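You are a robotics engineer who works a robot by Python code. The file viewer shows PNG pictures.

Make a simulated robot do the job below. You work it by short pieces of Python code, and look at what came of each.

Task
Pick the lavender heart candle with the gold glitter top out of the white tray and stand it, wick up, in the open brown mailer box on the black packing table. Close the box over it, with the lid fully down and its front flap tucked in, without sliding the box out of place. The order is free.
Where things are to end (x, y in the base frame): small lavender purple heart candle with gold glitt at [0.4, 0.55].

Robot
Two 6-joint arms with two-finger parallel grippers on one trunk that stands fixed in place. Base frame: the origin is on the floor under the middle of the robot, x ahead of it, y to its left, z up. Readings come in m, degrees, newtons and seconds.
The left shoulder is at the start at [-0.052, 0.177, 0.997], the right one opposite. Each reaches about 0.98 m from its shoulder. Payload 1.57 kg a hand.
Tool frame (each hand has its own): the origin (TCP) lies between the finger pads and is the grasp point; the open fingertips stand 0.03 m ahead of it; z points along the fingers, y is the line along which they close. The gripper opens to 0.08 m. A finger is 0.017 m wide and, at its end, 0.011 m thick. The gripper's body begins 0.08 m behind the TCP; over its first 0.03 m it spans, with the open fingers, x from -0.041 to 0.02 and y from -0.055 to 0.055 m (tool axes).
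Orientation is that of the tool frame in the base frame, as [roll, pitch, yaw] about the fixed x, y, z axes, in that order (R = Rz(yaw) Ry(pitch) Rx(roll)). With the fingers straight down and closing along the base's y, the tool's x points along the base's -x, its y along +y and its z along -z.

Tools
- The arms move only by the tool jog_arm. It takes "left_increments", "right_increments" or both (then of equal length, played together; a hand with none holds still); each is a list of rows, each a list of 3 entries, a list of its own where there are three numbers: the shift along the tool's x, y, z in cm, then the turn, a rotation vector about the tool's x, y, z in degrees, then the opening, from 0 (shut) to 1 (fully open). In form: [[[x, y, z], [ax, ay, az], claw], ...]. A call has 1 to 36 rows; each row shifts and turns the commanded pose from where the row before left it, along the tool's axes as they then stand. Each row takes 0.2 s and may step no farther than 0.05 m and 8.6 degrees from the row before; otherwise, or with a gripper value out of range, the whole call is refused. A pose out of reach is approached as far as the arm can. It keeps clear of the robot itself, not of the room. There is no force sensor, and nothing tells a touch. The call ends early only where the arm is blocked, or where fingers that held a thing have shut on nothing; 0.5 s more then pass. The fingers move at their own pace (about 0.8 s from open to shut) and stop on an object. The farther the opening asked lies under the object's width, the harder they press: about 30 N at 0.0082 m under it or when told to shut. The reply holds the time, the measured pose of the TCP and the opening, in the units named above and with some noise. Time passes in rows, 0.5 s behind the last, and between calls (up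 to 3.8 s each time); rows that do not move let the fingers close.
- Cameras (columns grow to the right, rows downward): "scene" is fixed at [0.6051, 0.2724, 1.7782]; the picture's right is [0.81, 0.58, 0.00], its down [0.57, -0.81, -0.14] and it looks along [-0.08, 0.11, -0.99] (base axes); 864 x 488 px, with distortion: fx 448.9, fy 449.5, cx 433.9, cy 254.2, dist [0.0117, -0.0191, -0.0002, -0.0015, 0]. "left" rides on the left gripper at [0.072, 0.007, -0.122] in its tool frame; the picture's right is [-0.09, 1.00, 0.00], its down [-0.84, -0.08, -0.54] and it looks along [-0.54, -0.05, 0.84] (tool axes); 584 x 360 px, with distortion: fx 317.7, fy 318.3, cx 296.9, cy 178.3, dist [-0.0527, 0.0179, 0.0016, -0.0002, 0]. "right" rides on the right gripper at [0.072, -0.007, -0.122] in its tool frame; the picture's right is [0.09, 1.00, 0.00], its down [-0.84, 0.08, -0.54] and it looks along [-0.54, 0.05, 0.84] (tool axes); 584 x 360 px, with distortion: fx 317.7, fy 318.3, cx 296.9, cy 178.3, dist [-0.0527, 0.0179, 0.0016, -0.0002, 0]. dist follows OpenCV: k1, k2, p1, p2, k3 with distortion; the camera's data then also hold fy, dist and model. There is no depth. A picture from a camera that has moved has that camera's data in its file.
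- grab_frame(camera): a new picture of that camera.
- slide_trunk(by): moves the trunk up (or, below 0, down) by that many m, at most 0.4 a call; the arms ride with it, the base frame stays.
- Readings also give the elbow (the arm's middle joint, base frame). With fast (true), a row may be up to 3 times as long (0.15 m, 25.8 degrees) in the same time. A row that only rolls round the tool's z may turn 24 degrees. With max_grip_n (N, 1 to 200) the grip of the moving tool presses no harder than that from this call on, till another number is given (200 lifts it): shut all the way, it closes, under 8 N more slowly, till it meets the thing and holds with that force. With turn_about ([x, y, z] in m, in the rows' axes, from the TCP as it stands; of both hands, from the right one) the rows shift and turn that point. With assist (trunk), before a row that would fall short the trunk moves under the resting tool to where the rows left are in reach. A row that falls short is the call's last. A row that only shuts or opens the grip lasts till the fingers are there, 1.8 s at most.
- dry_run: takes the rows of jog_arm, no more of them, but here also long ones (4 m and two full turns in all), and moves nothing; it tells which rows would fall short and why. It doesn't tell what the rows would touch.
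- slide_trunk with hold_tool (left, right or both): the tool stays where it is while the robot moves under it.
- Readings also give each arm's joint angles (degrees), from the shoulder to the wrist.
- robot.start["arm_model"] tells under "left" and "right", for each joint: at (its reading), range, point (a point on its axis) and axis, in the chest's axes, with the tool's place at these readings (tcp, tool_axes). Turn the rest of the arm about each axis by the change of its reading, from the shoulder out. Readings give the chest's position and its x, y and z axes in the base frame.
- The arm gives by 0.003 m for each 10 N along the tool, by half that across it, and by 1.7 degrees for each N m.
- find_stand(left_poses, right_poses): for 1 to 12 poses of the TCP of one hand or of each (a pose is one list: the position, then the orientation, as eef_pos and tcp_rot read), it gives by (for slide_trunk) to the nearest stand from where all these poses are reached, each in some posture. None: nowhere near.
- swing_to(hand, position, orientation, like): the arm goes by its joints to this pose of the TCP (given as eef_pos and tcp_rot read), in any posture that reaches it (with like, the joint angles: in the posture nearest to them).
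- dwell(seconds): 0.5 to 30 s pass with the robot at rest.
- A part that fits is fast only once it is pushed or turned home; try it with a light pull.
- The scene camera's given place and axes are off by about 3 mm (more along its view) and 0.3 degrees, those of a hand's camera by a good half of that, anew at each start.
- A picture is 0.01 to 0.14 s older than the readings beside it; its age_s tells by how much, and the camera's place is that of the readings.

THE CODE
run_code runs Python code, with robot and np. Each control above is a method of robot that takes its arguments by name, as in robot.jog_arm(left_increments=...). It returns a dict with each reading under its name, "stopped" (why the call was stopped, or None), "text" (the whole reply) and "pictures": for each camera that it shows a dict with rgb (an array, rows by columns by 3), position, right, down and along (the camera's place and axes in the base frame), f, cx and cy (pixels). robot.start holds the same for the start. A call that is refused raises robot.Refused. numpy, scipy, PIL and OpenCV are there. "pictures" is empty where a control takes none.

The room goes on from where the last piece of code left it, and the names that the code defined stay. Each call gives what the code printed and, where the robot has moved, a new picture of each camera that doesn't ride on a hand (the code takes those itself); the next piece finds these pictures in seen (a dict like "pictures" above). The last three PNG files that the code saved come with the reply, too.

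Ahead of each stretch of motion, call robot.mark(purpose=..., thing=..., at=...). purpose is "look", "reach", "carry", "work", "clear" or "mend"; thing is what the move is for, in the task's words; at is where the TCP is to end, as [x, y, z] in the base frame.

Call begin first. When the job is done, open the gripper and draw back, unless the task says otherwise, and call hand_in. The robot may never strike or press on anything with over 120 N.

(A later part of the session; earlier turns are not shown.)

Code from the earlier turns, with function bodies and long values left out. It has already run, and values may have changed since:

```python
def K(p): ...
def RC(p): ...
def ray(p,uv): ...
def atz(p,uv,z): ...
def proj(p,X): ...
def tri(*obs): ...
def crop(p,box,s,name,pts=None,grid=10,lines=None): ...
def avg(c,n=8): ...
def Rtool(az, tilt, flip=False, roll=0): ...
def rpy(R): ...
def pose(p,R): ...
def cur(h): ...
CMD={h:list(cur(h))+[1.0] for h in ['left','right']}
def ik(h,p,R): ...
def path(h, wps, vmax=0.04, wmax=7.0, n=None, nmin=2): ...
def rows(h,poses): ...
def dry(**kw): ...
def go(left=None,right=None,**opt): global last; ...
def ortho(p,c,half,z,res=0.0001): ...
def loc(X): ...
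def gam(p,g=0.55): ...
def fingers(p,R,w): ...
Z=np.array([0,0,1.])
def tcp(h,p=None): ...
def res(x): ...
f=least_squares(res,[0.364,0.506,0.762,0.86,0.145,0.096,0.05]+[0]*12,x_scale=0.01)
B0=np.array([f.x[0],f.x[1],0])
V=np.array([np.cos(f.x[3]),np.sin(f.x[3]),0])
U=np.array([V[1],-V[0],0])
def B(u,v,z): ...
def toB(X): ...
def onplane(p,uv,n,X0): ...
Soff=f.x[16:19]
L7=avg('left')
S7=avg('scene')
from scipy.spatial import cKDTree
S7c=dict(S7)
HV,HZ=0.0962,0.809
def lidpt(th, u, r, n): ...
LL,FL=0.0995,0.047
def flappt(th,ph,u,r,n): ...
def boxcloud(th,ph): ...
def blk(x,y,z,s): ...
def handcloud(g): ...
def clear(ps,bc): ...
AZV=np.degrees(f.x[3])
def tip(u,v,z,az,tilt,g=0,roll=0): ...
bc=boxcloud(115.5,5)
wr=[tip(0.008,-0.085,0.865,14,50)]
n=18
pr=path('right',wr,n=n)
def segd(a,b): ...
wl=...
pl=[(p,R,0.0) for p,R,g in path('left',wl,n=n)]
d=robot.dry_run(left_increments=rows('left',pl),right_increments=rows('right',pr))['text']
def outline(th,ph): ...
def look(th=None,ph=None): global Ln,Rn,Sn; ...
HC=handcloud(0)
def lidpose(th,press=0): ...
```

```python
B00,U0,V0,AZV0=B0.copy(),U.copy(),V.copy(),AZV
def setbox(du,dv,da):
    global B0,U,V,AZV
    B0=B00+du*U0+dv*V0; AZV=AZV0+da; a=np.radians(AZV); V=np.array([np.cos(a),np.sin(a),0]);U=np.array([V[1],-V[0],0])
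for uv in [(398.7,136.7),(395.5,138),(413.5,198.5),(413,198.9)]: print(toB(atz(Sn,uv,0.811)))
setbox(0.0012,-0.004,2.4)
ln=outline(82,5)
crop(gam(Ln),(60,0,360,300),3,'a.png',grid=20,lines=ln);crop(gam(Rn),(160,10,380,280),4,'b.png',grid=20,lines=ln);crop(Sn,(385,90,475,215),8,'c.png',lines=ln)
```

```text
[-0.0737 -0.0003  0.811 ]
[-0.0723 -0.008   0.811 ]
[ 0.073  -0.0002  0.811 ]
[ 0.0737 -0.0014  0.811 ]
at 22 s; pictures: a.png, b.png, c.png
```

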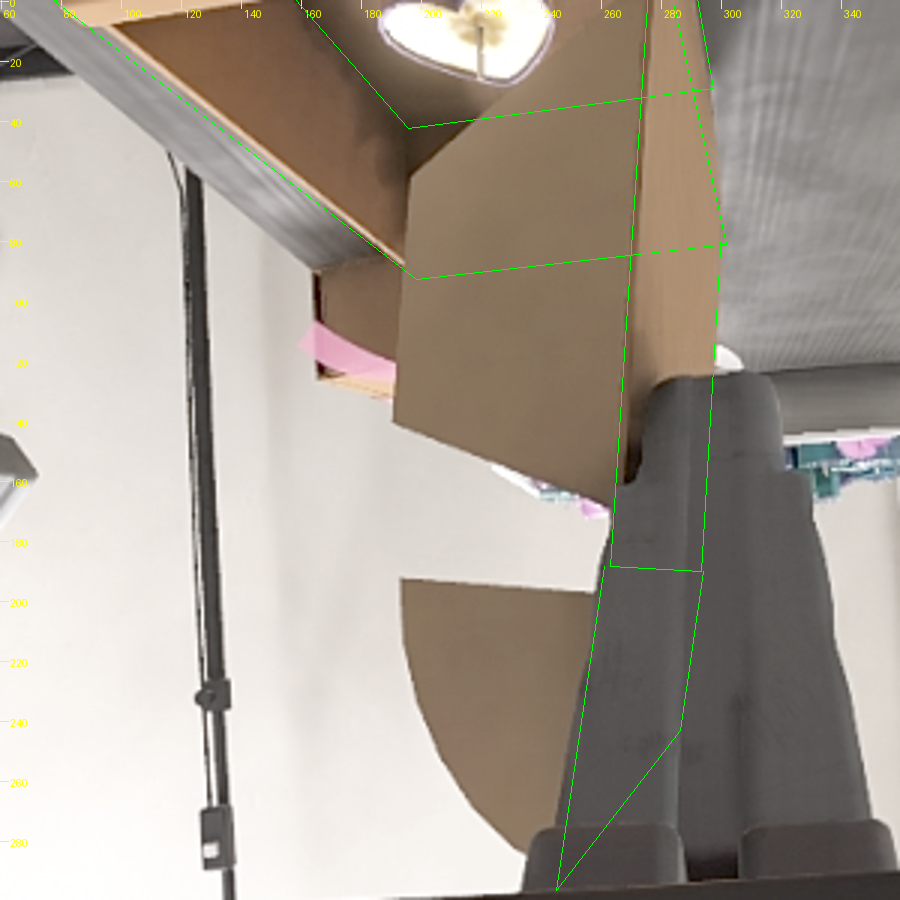

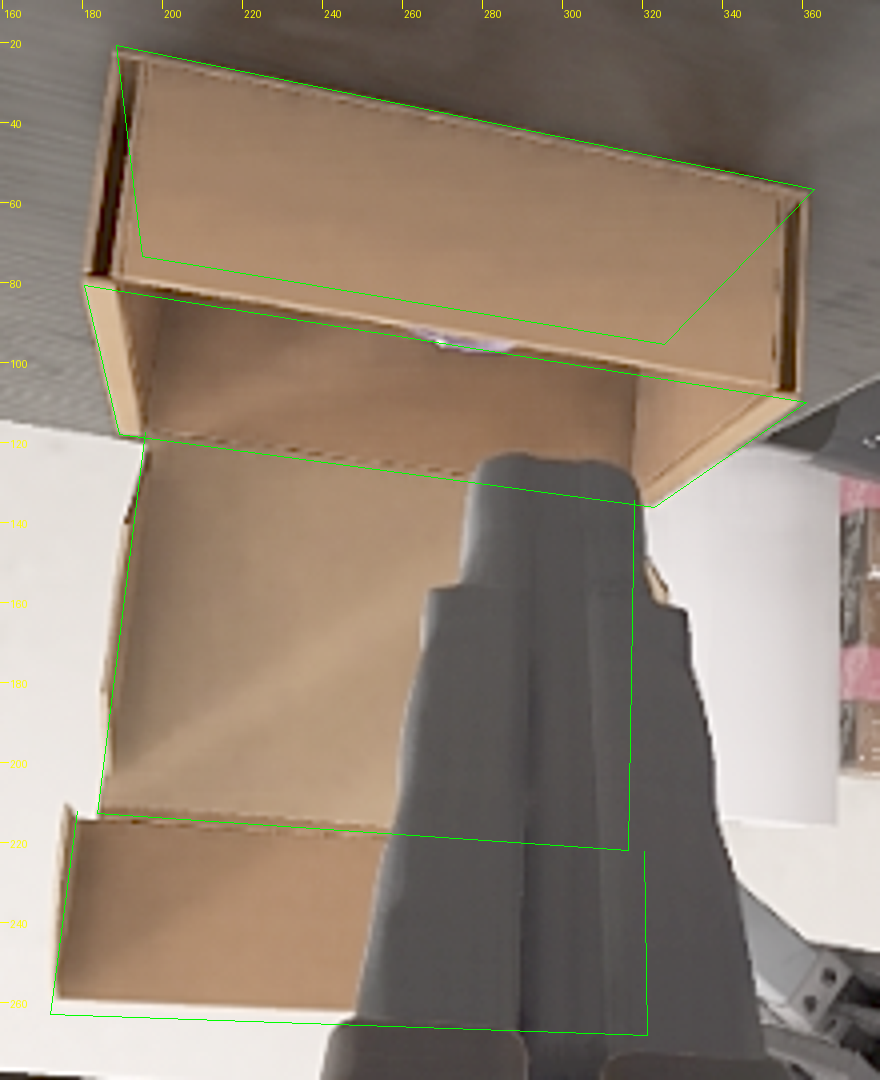

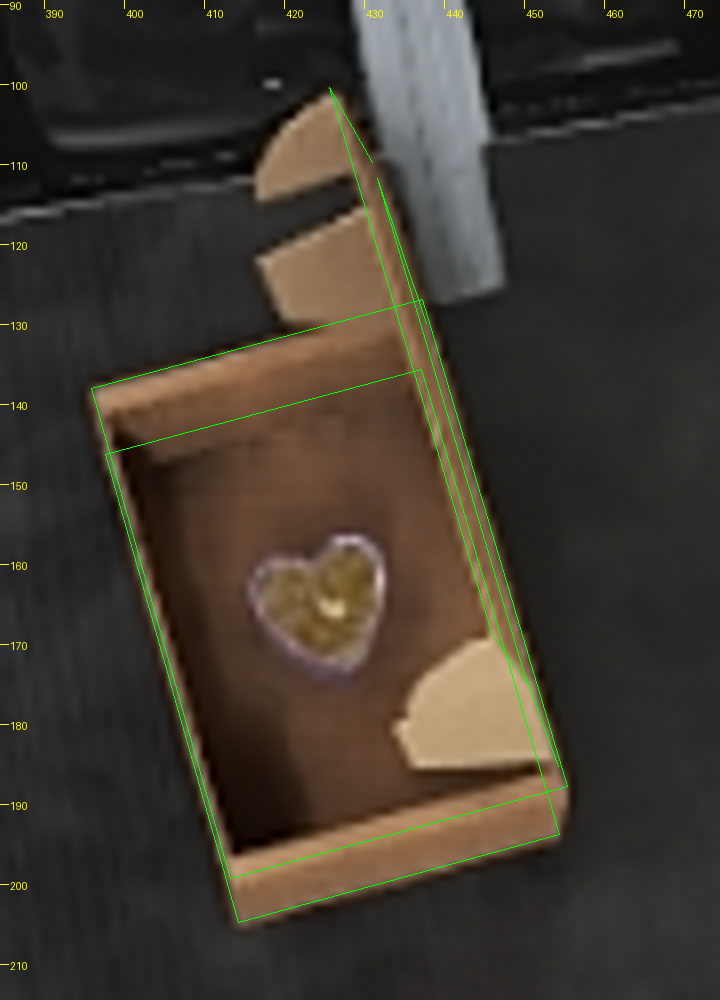

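```python
setbox(0.0012,-0.0043,2.5)
KC=np.array([0.0085,-0.0105,0.0275])
def meas(h,p_):
    t,R=tcp(h,p_);t2,_=cur(h);return (t+t2)/2,R
pm,Rm=meas('left',Ln); kc=toB(pm+Rm@KC); print(kc)
rc0=np.hypot(kc[1]-HV,kc[2]-HZ); th0=np.degrees(np.arctan2(kc[2]-HZ,HV-kc[1]));print(rc0,th0)
offL=CMD['left'][0]-pm; RL=CMD['left'][1].copy(); uc=kc[0]
def spiral(th):
    r=np.interp(th,[0,45,60,72,th0],[rc0-0.015,rc0-0.0115,rc0-0.009,rc0-0.0055,rc0])
    return (lidpt(th,uc,r,0)-Rm@KC+offL,RL,0)
robot.mark(purpose='work',thing='lid of the brown mailer box',at=[float(x) for x in spiral(1)[0]])
go(left=[spiral(t) for t in (th0-4,th0-10)])
look(72,5)
```

```text
[-0.0495  0.0878  0.8762]
0.06767702321616878 82.8852989627808
stopped: None t 22.3 chest [-0.0819, 0.0, 1.0017]
left [0.3669 0.6153 0.8902] [179.5, 54.4, 138.8] w 0.0 err mm [-0.8 -0.7  0.8] deg [0.5  0.14 0.36] q [63.4, 47.7, 0.0, 122.6, 60.1, 99.5, -101.7]
left tip [-0.0439  0.0882  0.8728] [-0.0419  0.0881  0.8727] cmd [-0.0416  0.0889  0.8721]
right tip [ 0.0007 -0.0813  0.8638] [-0.0004 -0.0823  0.8641] cmd [ 0.0033 -0.0809  0.865 ]
at 22 s; pictures: scene, a.png, b.png, c.png
```

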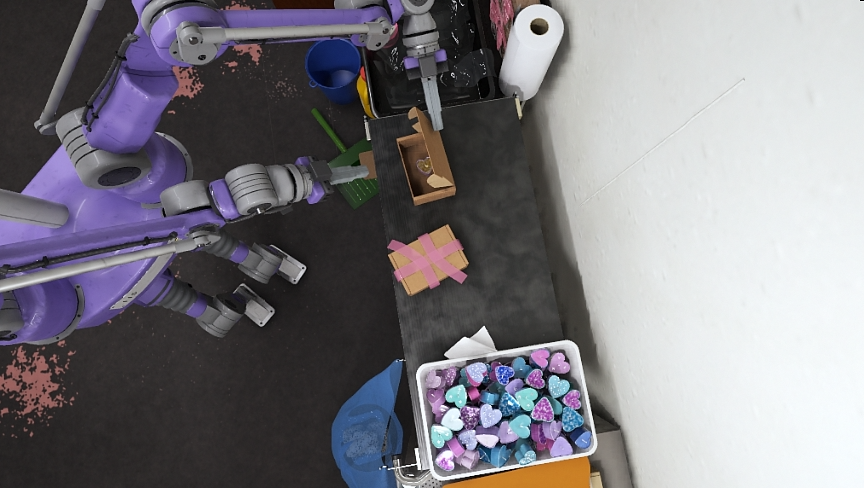

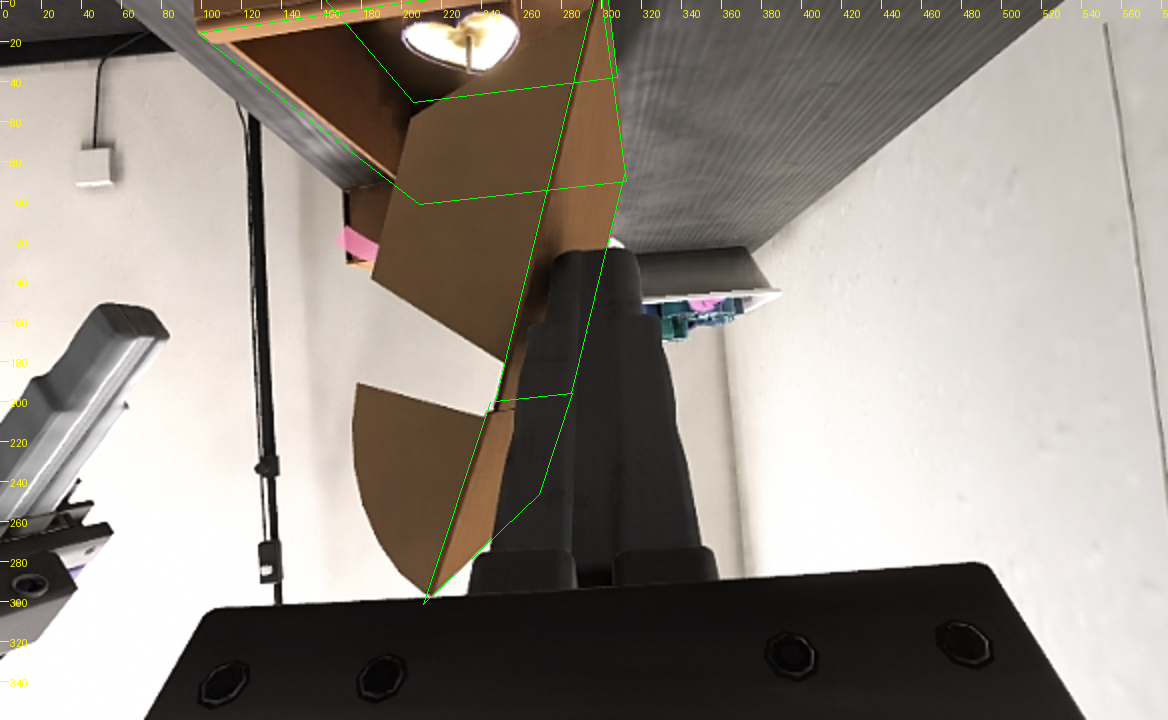

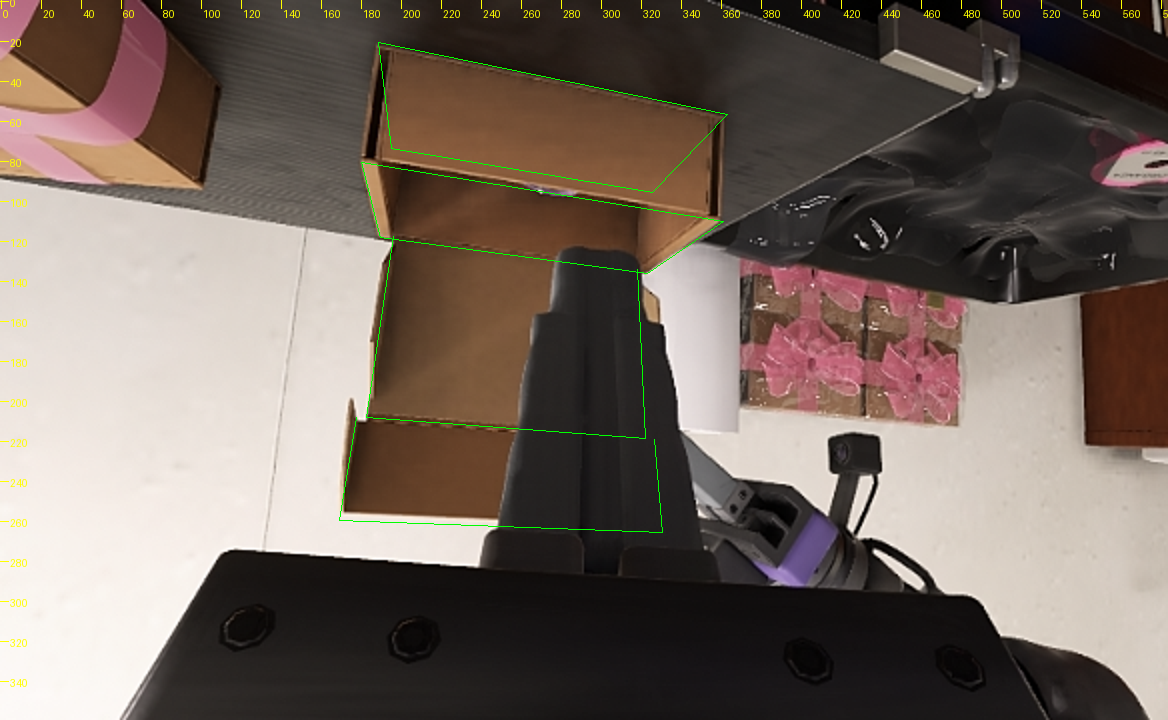

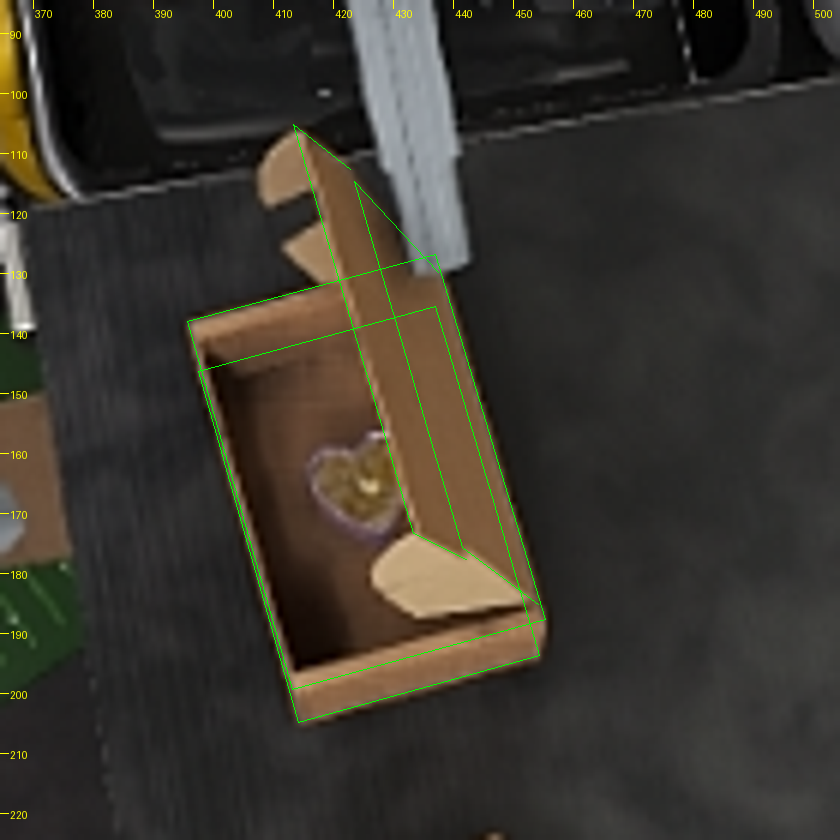

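```python
go(left=[spiral(t) for t in (66,56,45,34,25)])
look(25,5)
```

```text
stopped: None t 23.8 chest [-0.0819, 0.0001, 1.0017]
left [0.3476 0.5908 0.8543] [179.5, 54.4, 138.8] w 0.0 err mm [-0.7 -1.   1.7] deg [0.5  0.14 0.36] q [63.5, 47.9, 0.0, 131.3, 60.1, 99.6, -101.7]
left tip [-0.0419  0.057   0.8351] [-0.0417  0.0569  0.8368] cmd [-0.0416  0.0579  0.8354]
right tip [ 0.0007 -0.0813  0.8638] [-0.0005 -0.0822  0.864 ] cmd [ 0.0033 -0.0809  0.865 ]
at 24 s; pictures: scene, a.png, b.png, c.png
```

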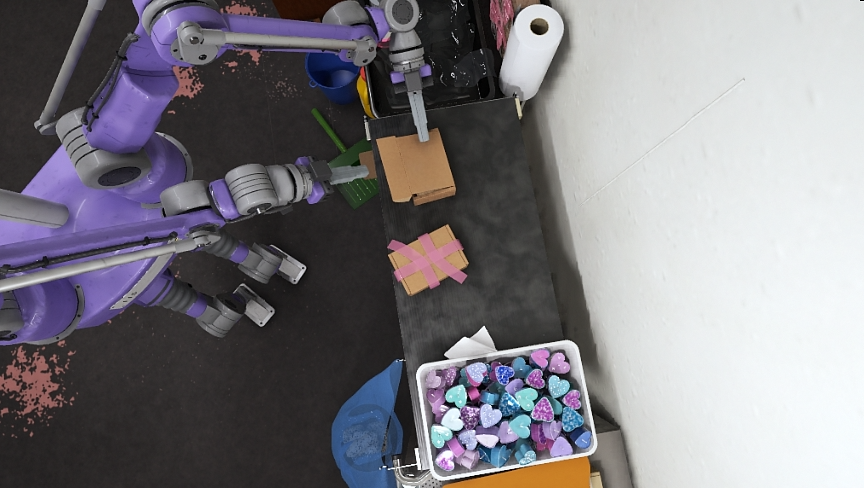

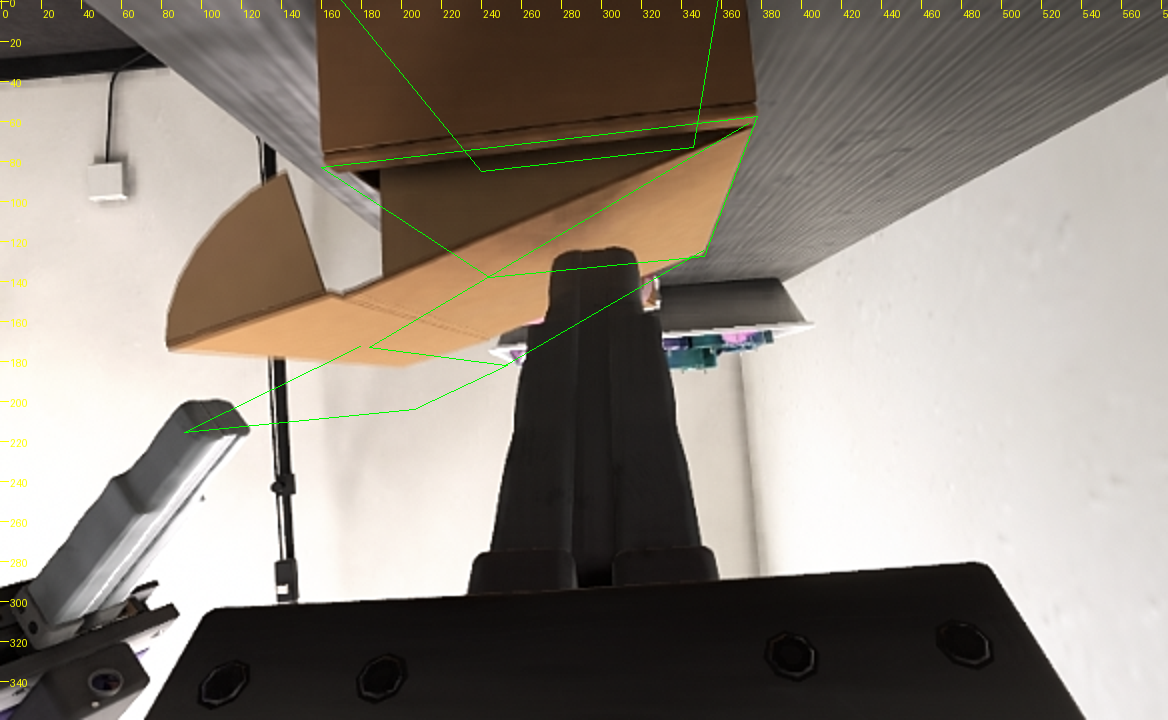

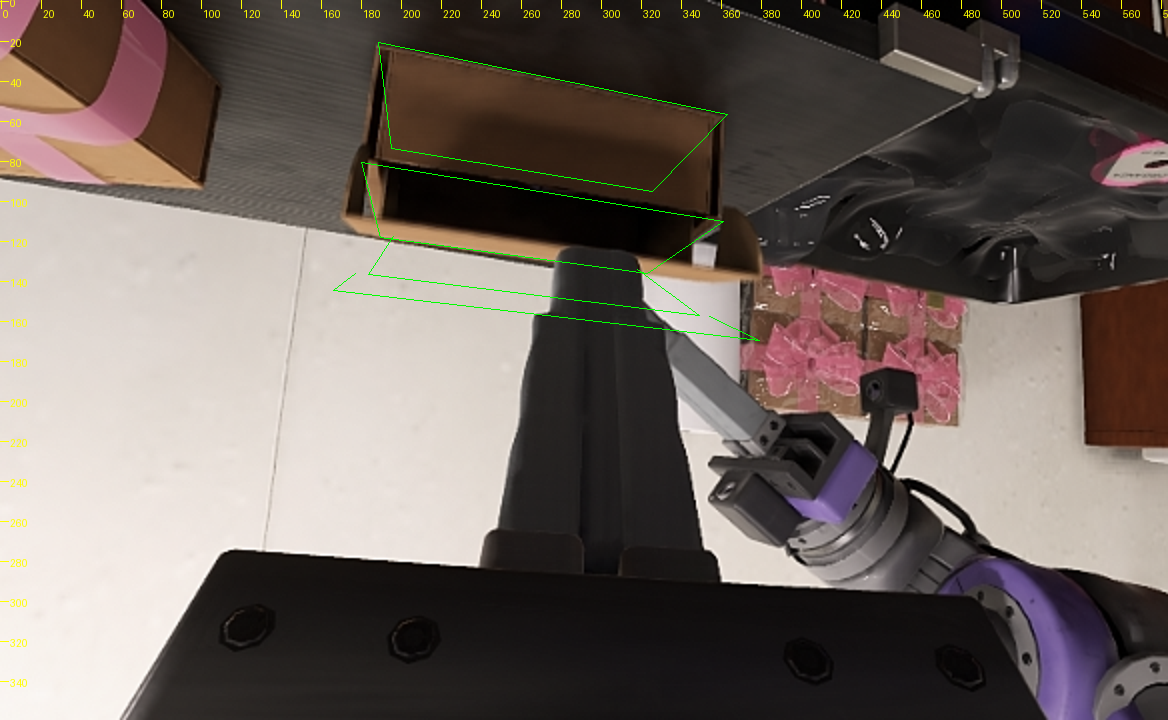

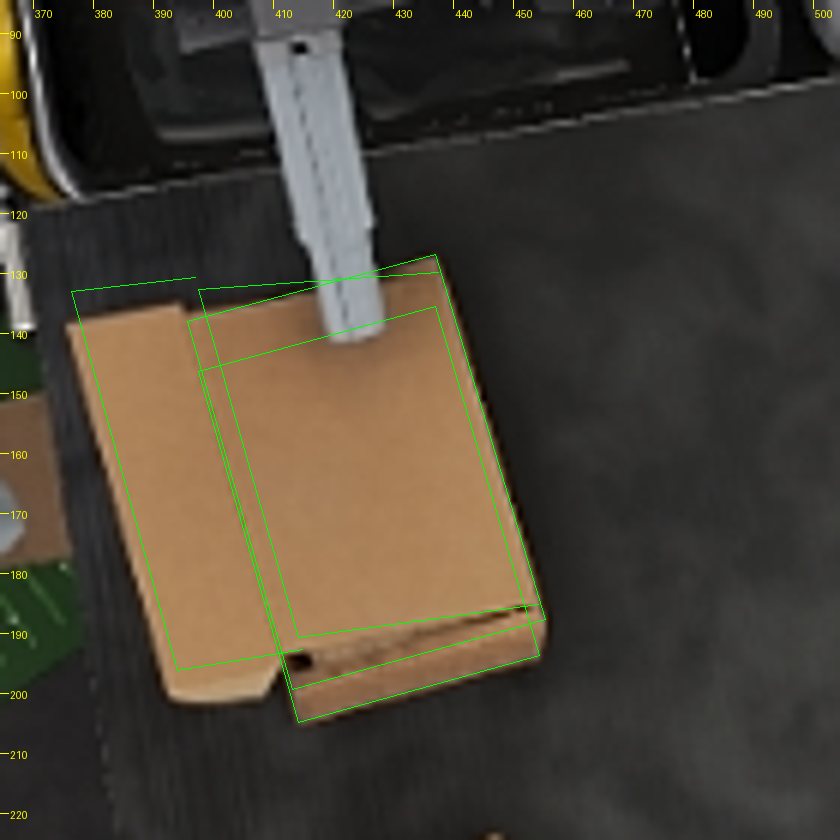

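```python
for uv,u in [((171,146.5),-0.067),((300,91.5),-0.067),((360,67),-0.067),((83,175),-0.0715),((162,146.5),-0.0715),((142.5,85),-0.0715),((161,83),-0.0735),((377.5,57),-0.0735),((246,168),0.067)]: print(uv,toB(onplane(Ln,uv,U,B(u,0,0))))
t,R=tcp('left',Ln)
for k in [(0.0085,-0.011,0.03),(0.0085,-0.009,0.027),(0.0085,0,0.03)]: print(toB(t+R@np.array(k)))
crop(gam(Ln,0.7),(140,30,400,200),5,'a.png',grid=20)
crop(gam(Rn,0.7),(280,90,400,200),8,'b.png',grid=20)
```

```text
(171, 146.5) [-0.067   0.0003  0.8381]
(300, 91.5) [-0.067   0.0623  0.8191]
(360, 67) [-0.067   0.0899  0.8109]
(83, 175) [-0.0715 -0.0417  0.848 ]
(162, 146.5) [-0.0715 -0.0017  0.8385]
(142.5, 85) [-0.0715 -0.0098  0.809 ]
(161, 83) [-0.0735  0.0004  0.81  ]
(377.5, 57) [-0.0735  0.0967  0.8099]
(246, 168) [0.067  0.0015 0.8382]
[-0.0473  0.0462  0.8281]
[-0.0496  0.0483  0.8299]
[-0.0468  0.0572  0.8281]
at 24 s; pictures: a.png, b.png
```

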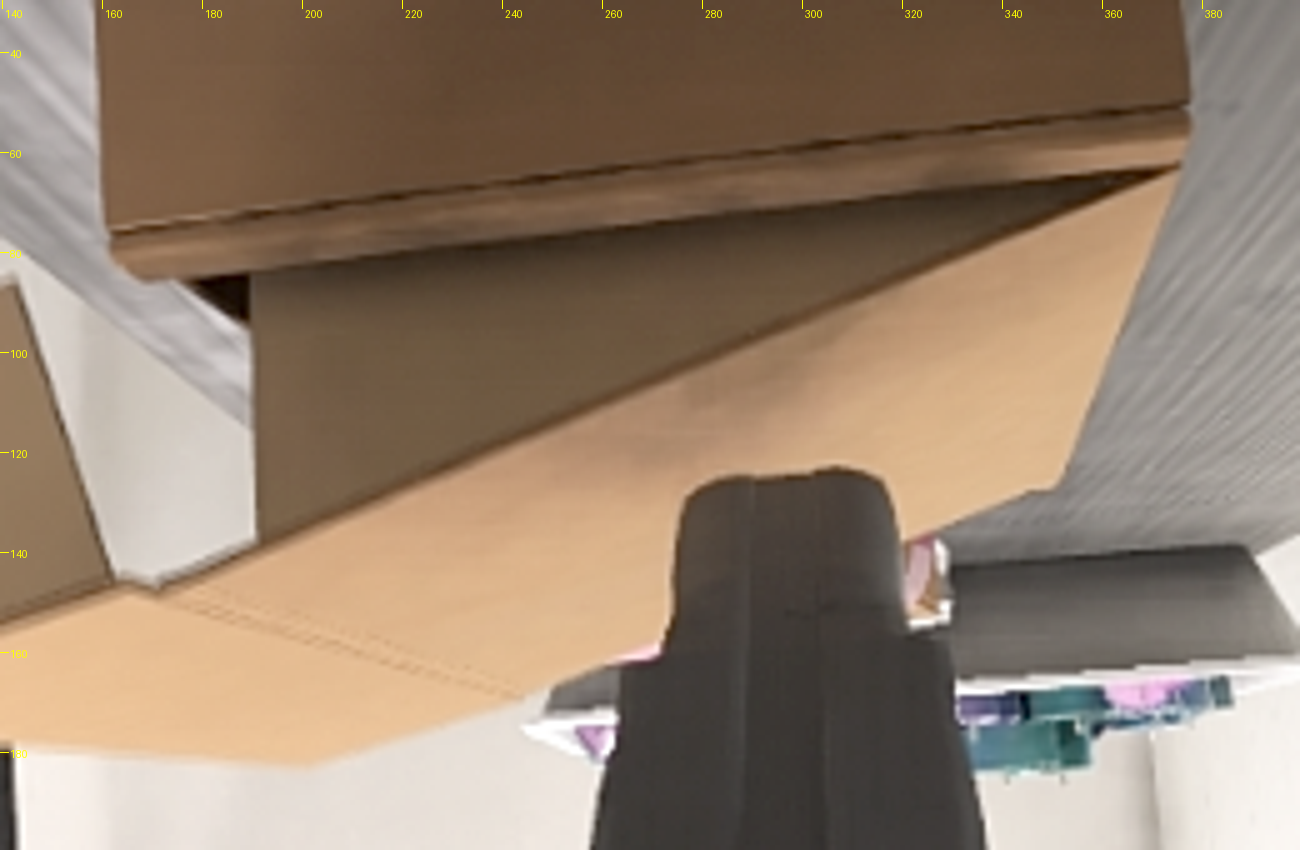

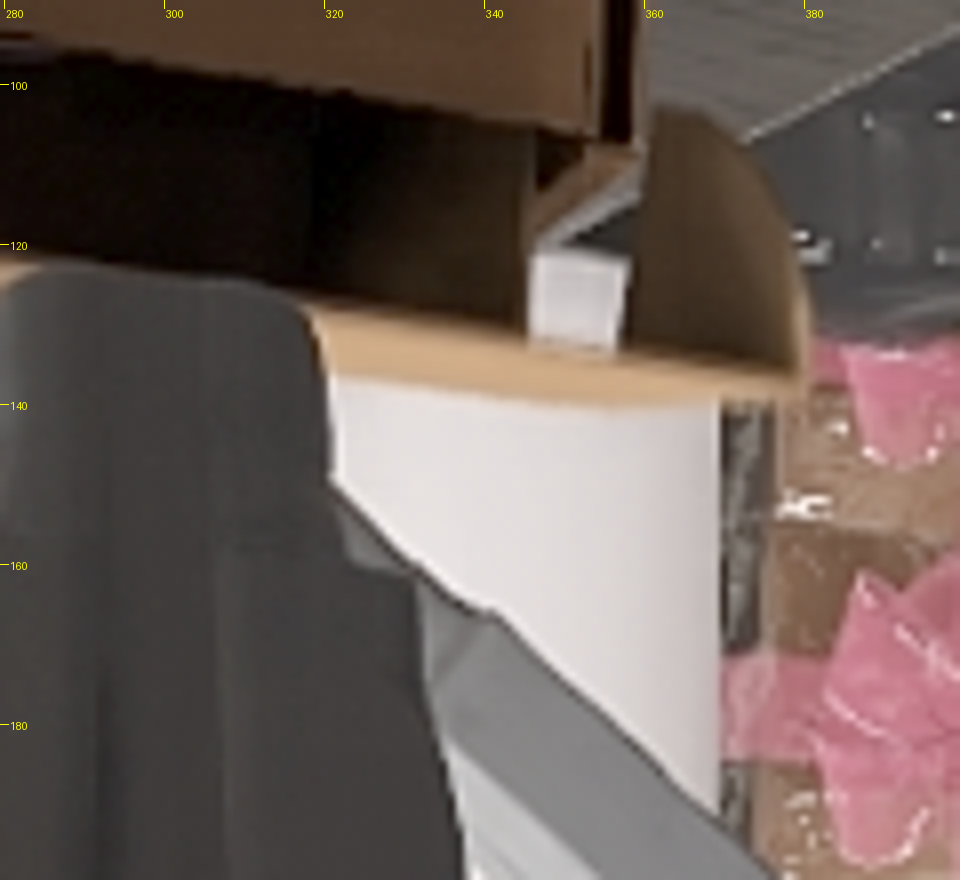

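```python
pL=CMD['left'][0].copy()
dl=[(0.012,-0.002,-0.001),(0.027,-0.005,-0.004),(0.032,-0.008,-0.011),(0.032,-0.009,-0.017),(0.032,-0.009,-0.0203)]
pl=[(pL+a*U+b*V+c*Z,RL,0) for a,b,c in dl]
pm,Rm=meas('right',Rn); CMD['right'][0]=pm; CMD['right'][1]=Rm
pr=[tip(0,-0.076,0.865,10,51),tip(-0.001,-0.066,0.866,8,52),tip(-0.003,-0.052,0.859,6,53),tip(-0.004,-0.039,0.843,4,54),tip(-0.005,-0.033,0.828,2,55)]
robot.mark(purpose='work',thing='lid of the brown mailer box',at=[float(x) for x in pl[-1][0]])
go(left=pl,right=pr)
FL=0.043;LL=0.1
look(0,5)
```

```text
stopped: None t 25.4 chest [-0.0821, 0.0, 1.0017]
left [0.3667 0.5645 0.834 ] [179.5, 54.6, 138.7] w 0.0 err mm [-1.  -0.3  1.7] deg [ 0.37 -0.01  0.26] q [60.5, 48.4, 0.0, 135.0, 60.4, 97.0, -100.2]
right [0.3239 0.4629 0.8458] [179.9, 54.9, -126.7] w 0.0003 err mm [-0.   0.8  0.6] deg [-0.05  0.11  0.03] q [-61.4, 45.4, 0.0, 136.3, -19.5, 32.2, 15.5]
left tip [-0.0105  0.0486  0.8165] [-0.0103  0.0483  0.8166] cmd [-0.0096  0.0489  0.8151]
right tip [-0.0064 -0.0329  0.8278] [-0.0055 -0.0324  0.8285] cmd [-0.005 -0.033  0.828]
at 25 s; pictures: scene, a.png, b.png, c.png
```

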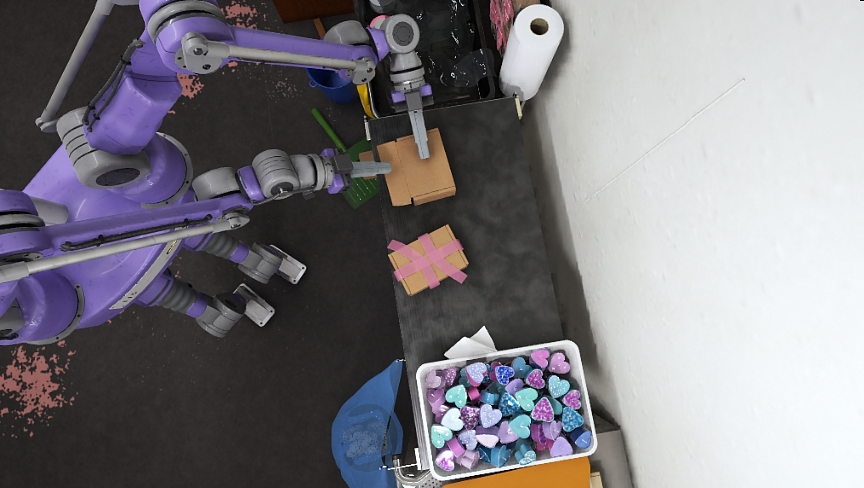

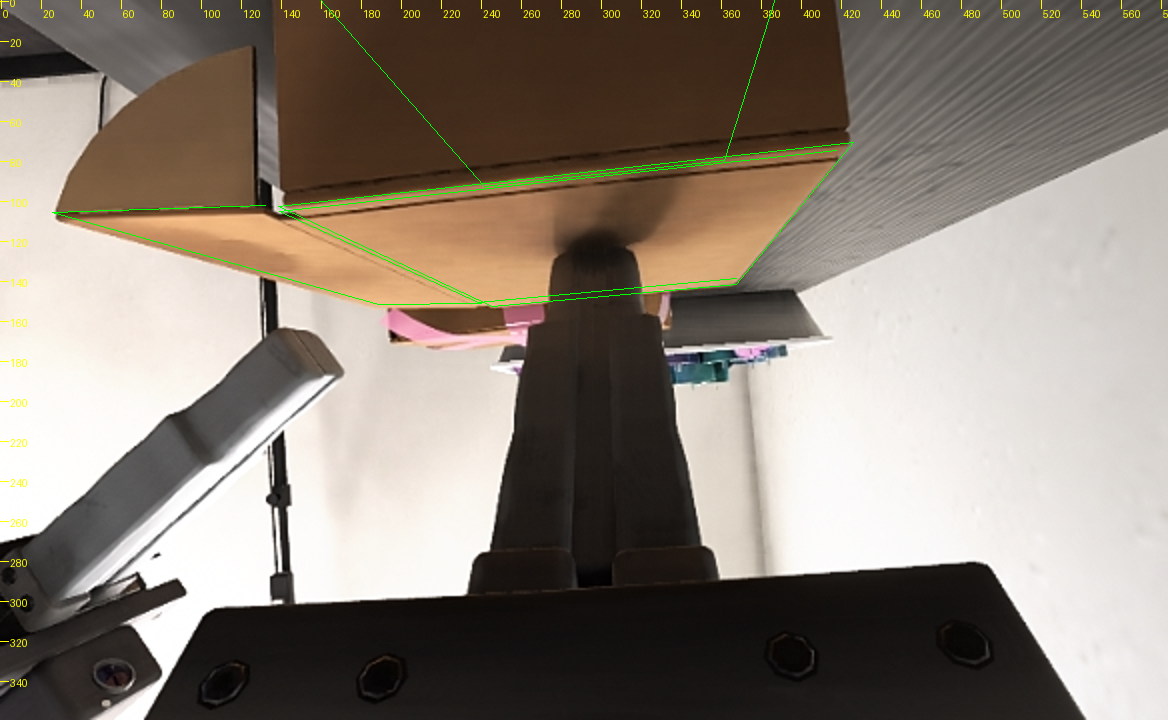

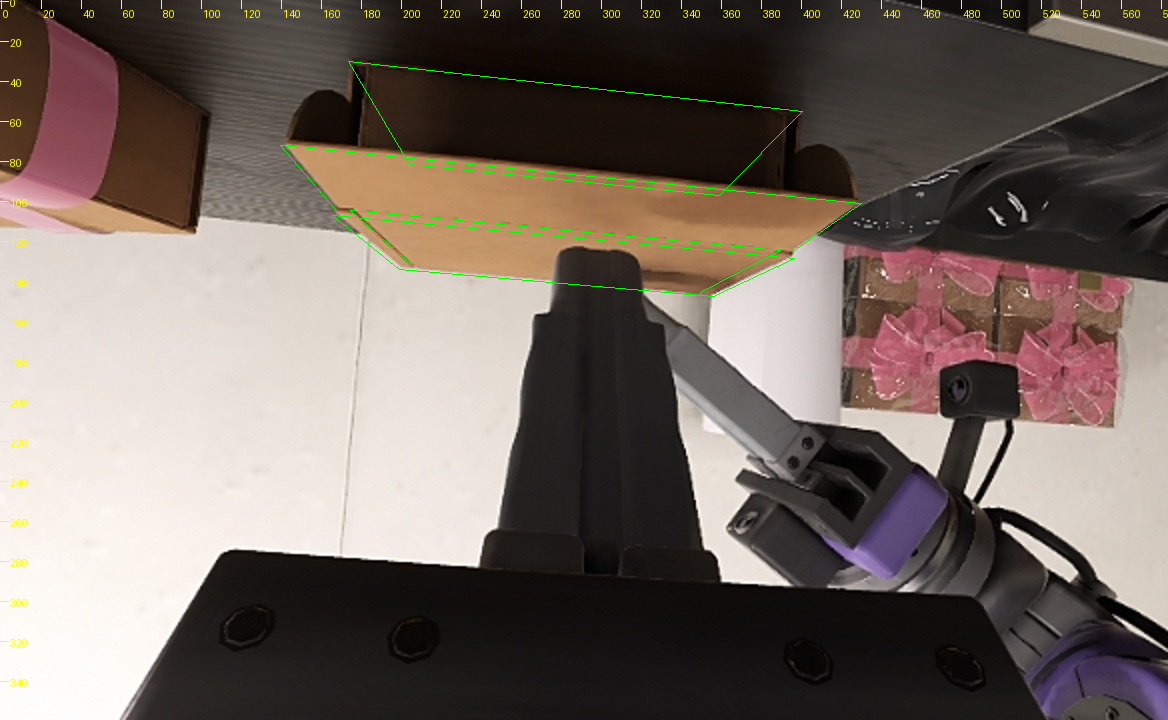

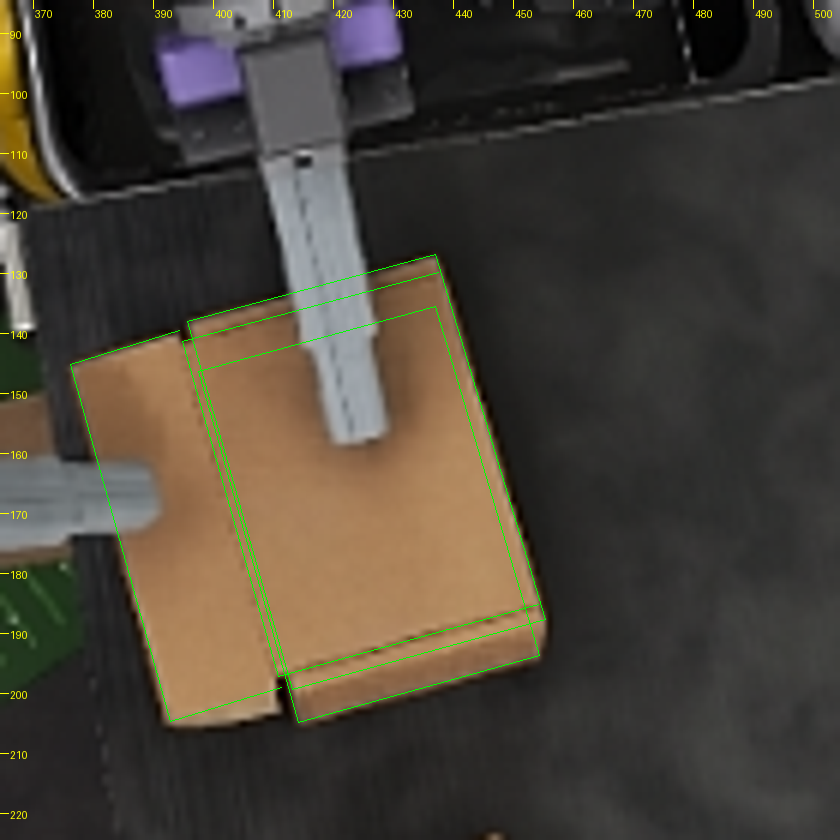

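```python
def flappose(ph,press=0):
    r=np.interp(ph,[0,90],[0.028,0.034]); R=Rtool(AZV+2,55); p=flappt(0,ph,-0.007,r,0)-0.03*R[:,2]
    t=np.radians(-ph); nn=V*np.sin(t)+Z*np.cos(t); rr=-V*np.cos(t)+Z*np.sin(t)
    X=p+HC@R.T-lidpt(0,0,LL,0); m=(X@rr<FL)&(X@rr>0)
    return (p+nn*(0.0008-(X[m]@nn).min()-press),R,0)
for ph in (5,20,38,56,72,82,90):
    q=flappose(ph);print(ph,toB(q[0]+0.03*q[1][:,2]),ik('right',*q[:2])['q'])
pr=[flappose(p) for p in (2,18,36,54,70,80)]
pH=CMD['left'][0]-0.0012*Z
pl=[(pH,RL,0)]*len(pr)
dry(left=pl,right=pr)
robot.mark(purpose='work',thing='front flap of the brown mailer box',at=[float(x) for x in flappose(90)[0]])
go(left=pl,right=pr)
look(0,80)
```

```text
5 [-0.007  -0.0326  0.8132] [ 61.4  47.5 138.1  19.7  32.2 -15.6]
20 [-0.007  -0.0331  0.8037] [ 61.3  48.7 139.2  19.6  32.1 -15.4]
38 [-0.007  -0.0294  0.7922] [ 61.1  50.6 139.9  19.3  32.1 -15.1]
56 [-0.007  -0.0218  0.7828] [ 60.8  52.6 139.7  18.9  32.  -14.7]
72 [-0.007  -0.0165  0.7786] [ 60.7  53.6 139.3  18.7  31.9 -14.4]
82 [-0.007  -0.0126  0.7764] [ 60.6  54.3 138.9  18.6  31.9 -14.3]
90 [-0.007 -0.009  0.775] [ 60.5  54.8 138.5  18.5  31.9 -14.1]
every row is in reach
stopped: None t 26.9 chest [-0.0822, -0.0003, 1.0016]
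left [0.3683 0.564  0.834 ] [179.5, 54.8, 138.6] w 0.0 err mm [ 0.6 -0.8  2.9] deg [ 0.24 -0.16  0.16] q [60.5, 48.7, 0.0, 135.1, 60.7, 97.1, -100.2]
right [0.3358 0.4758 0.7951] [179.9, 54.9, -126.7] w 0.0003 err mm [ 1.2 -2.9  1. ] deg [-0.05  0.11  0.03] q [-60.4, 53.9, 0.0, 138.8, -17.9, 31.9, 13.6]
left tip [-0.0105  0.0495  0.8164] [-0.0086  0.0488  0.8167] cmd [-0.0096  0.0489  0.8139]
right tip [-0.0059 -0.0135  0.7777] [-0.0043 -0.0149  0.7778] cmd [-0.007  -0.0134  0.7768]
at 27 s; pictures: scene, a.png, b.png, c.png
```

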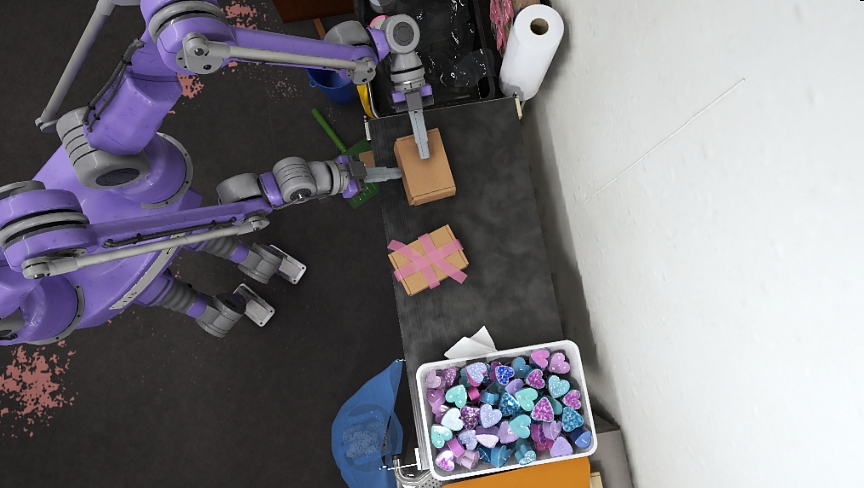

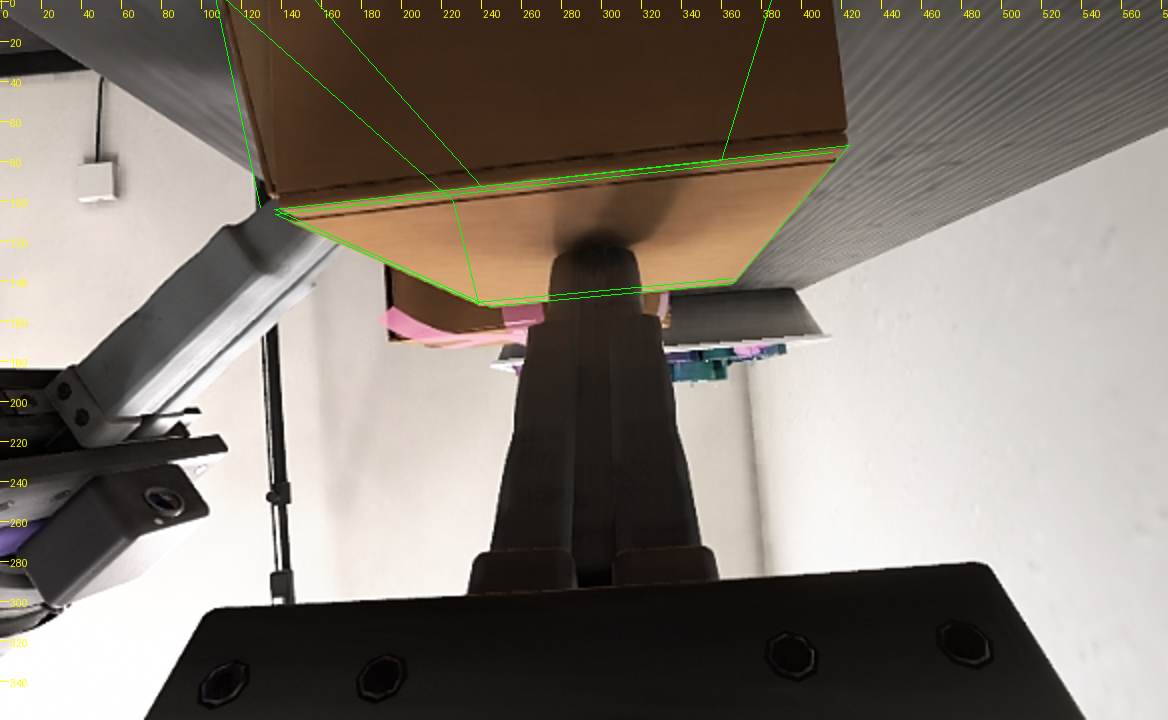

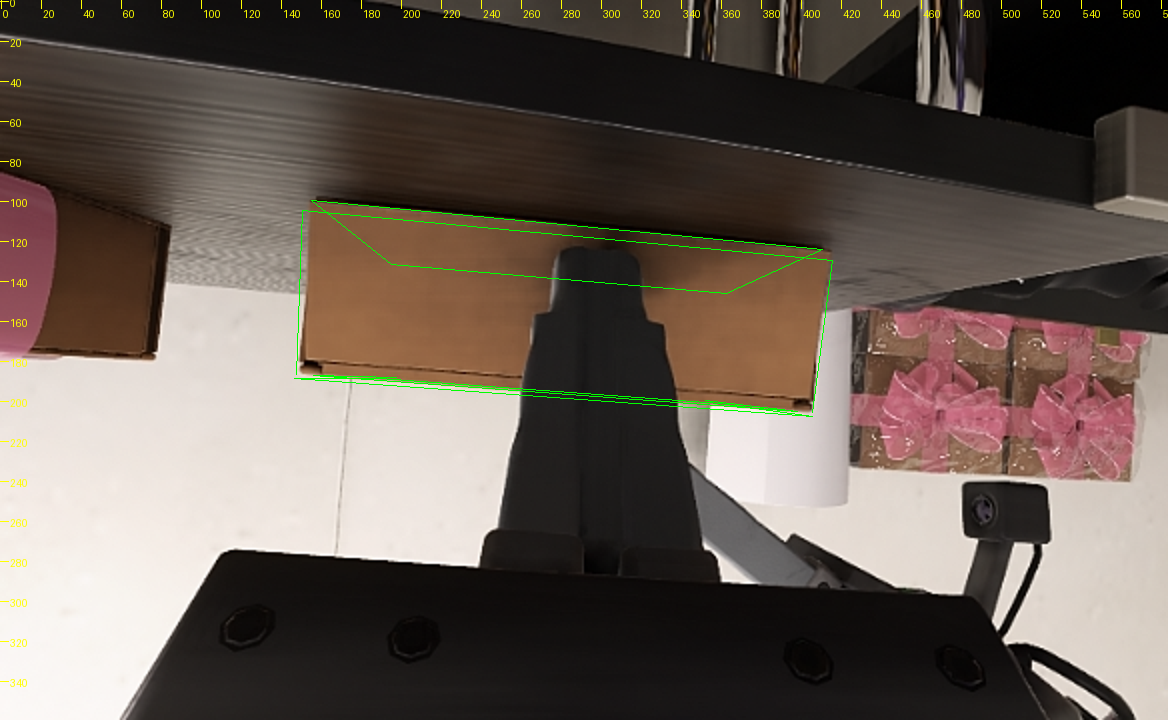

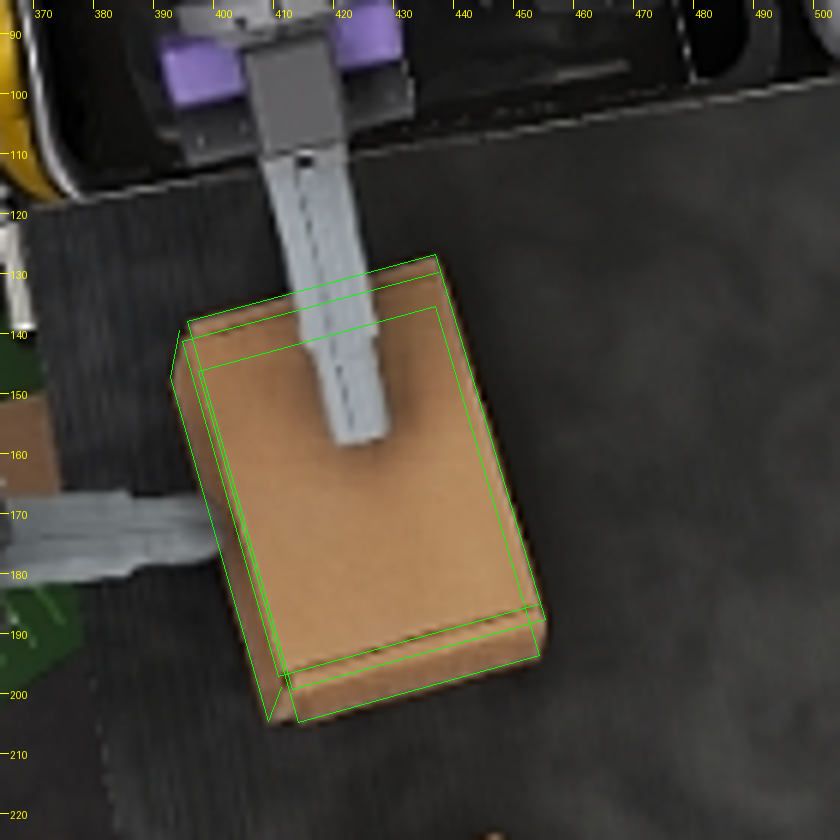

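```python
pR,RR,_=CMD['right']
go(right=[(pR+0.0042*V-0.0012*Z,RR,0),(pR+0.007*V-0.0016*Z,RR,0)])
look()
crop(gam(Ln),(80,0,240,140),6,'a.png')
```

```text
stopped: None t 27.7 chest [-0.0827, -0.0004, 1.0006]
right [0.3393 0.4815 0.7941] [179.8, 54.8, -126.7] w 0.0003 err mm [ 0.3 -2.6  1.6] deg [-0.09  0.21  0.12] q [-60.4, 54.6, 0.0, 137.9, -18.0, 32.0, 13.7]
left tip [-0.0104  0.0493  0.8164] [-0.0086  0.0485  0.8167] cmd [-0.0096  0.0489  0.8139]
right tip [-0.0063 -0.0082  0.778 ] [-0.0052 -0.0083  0.7768] cmd [-0.007  -0.0064  0.7752]
at 28 s; pictures: scene, b.png, c.png, a.png
```

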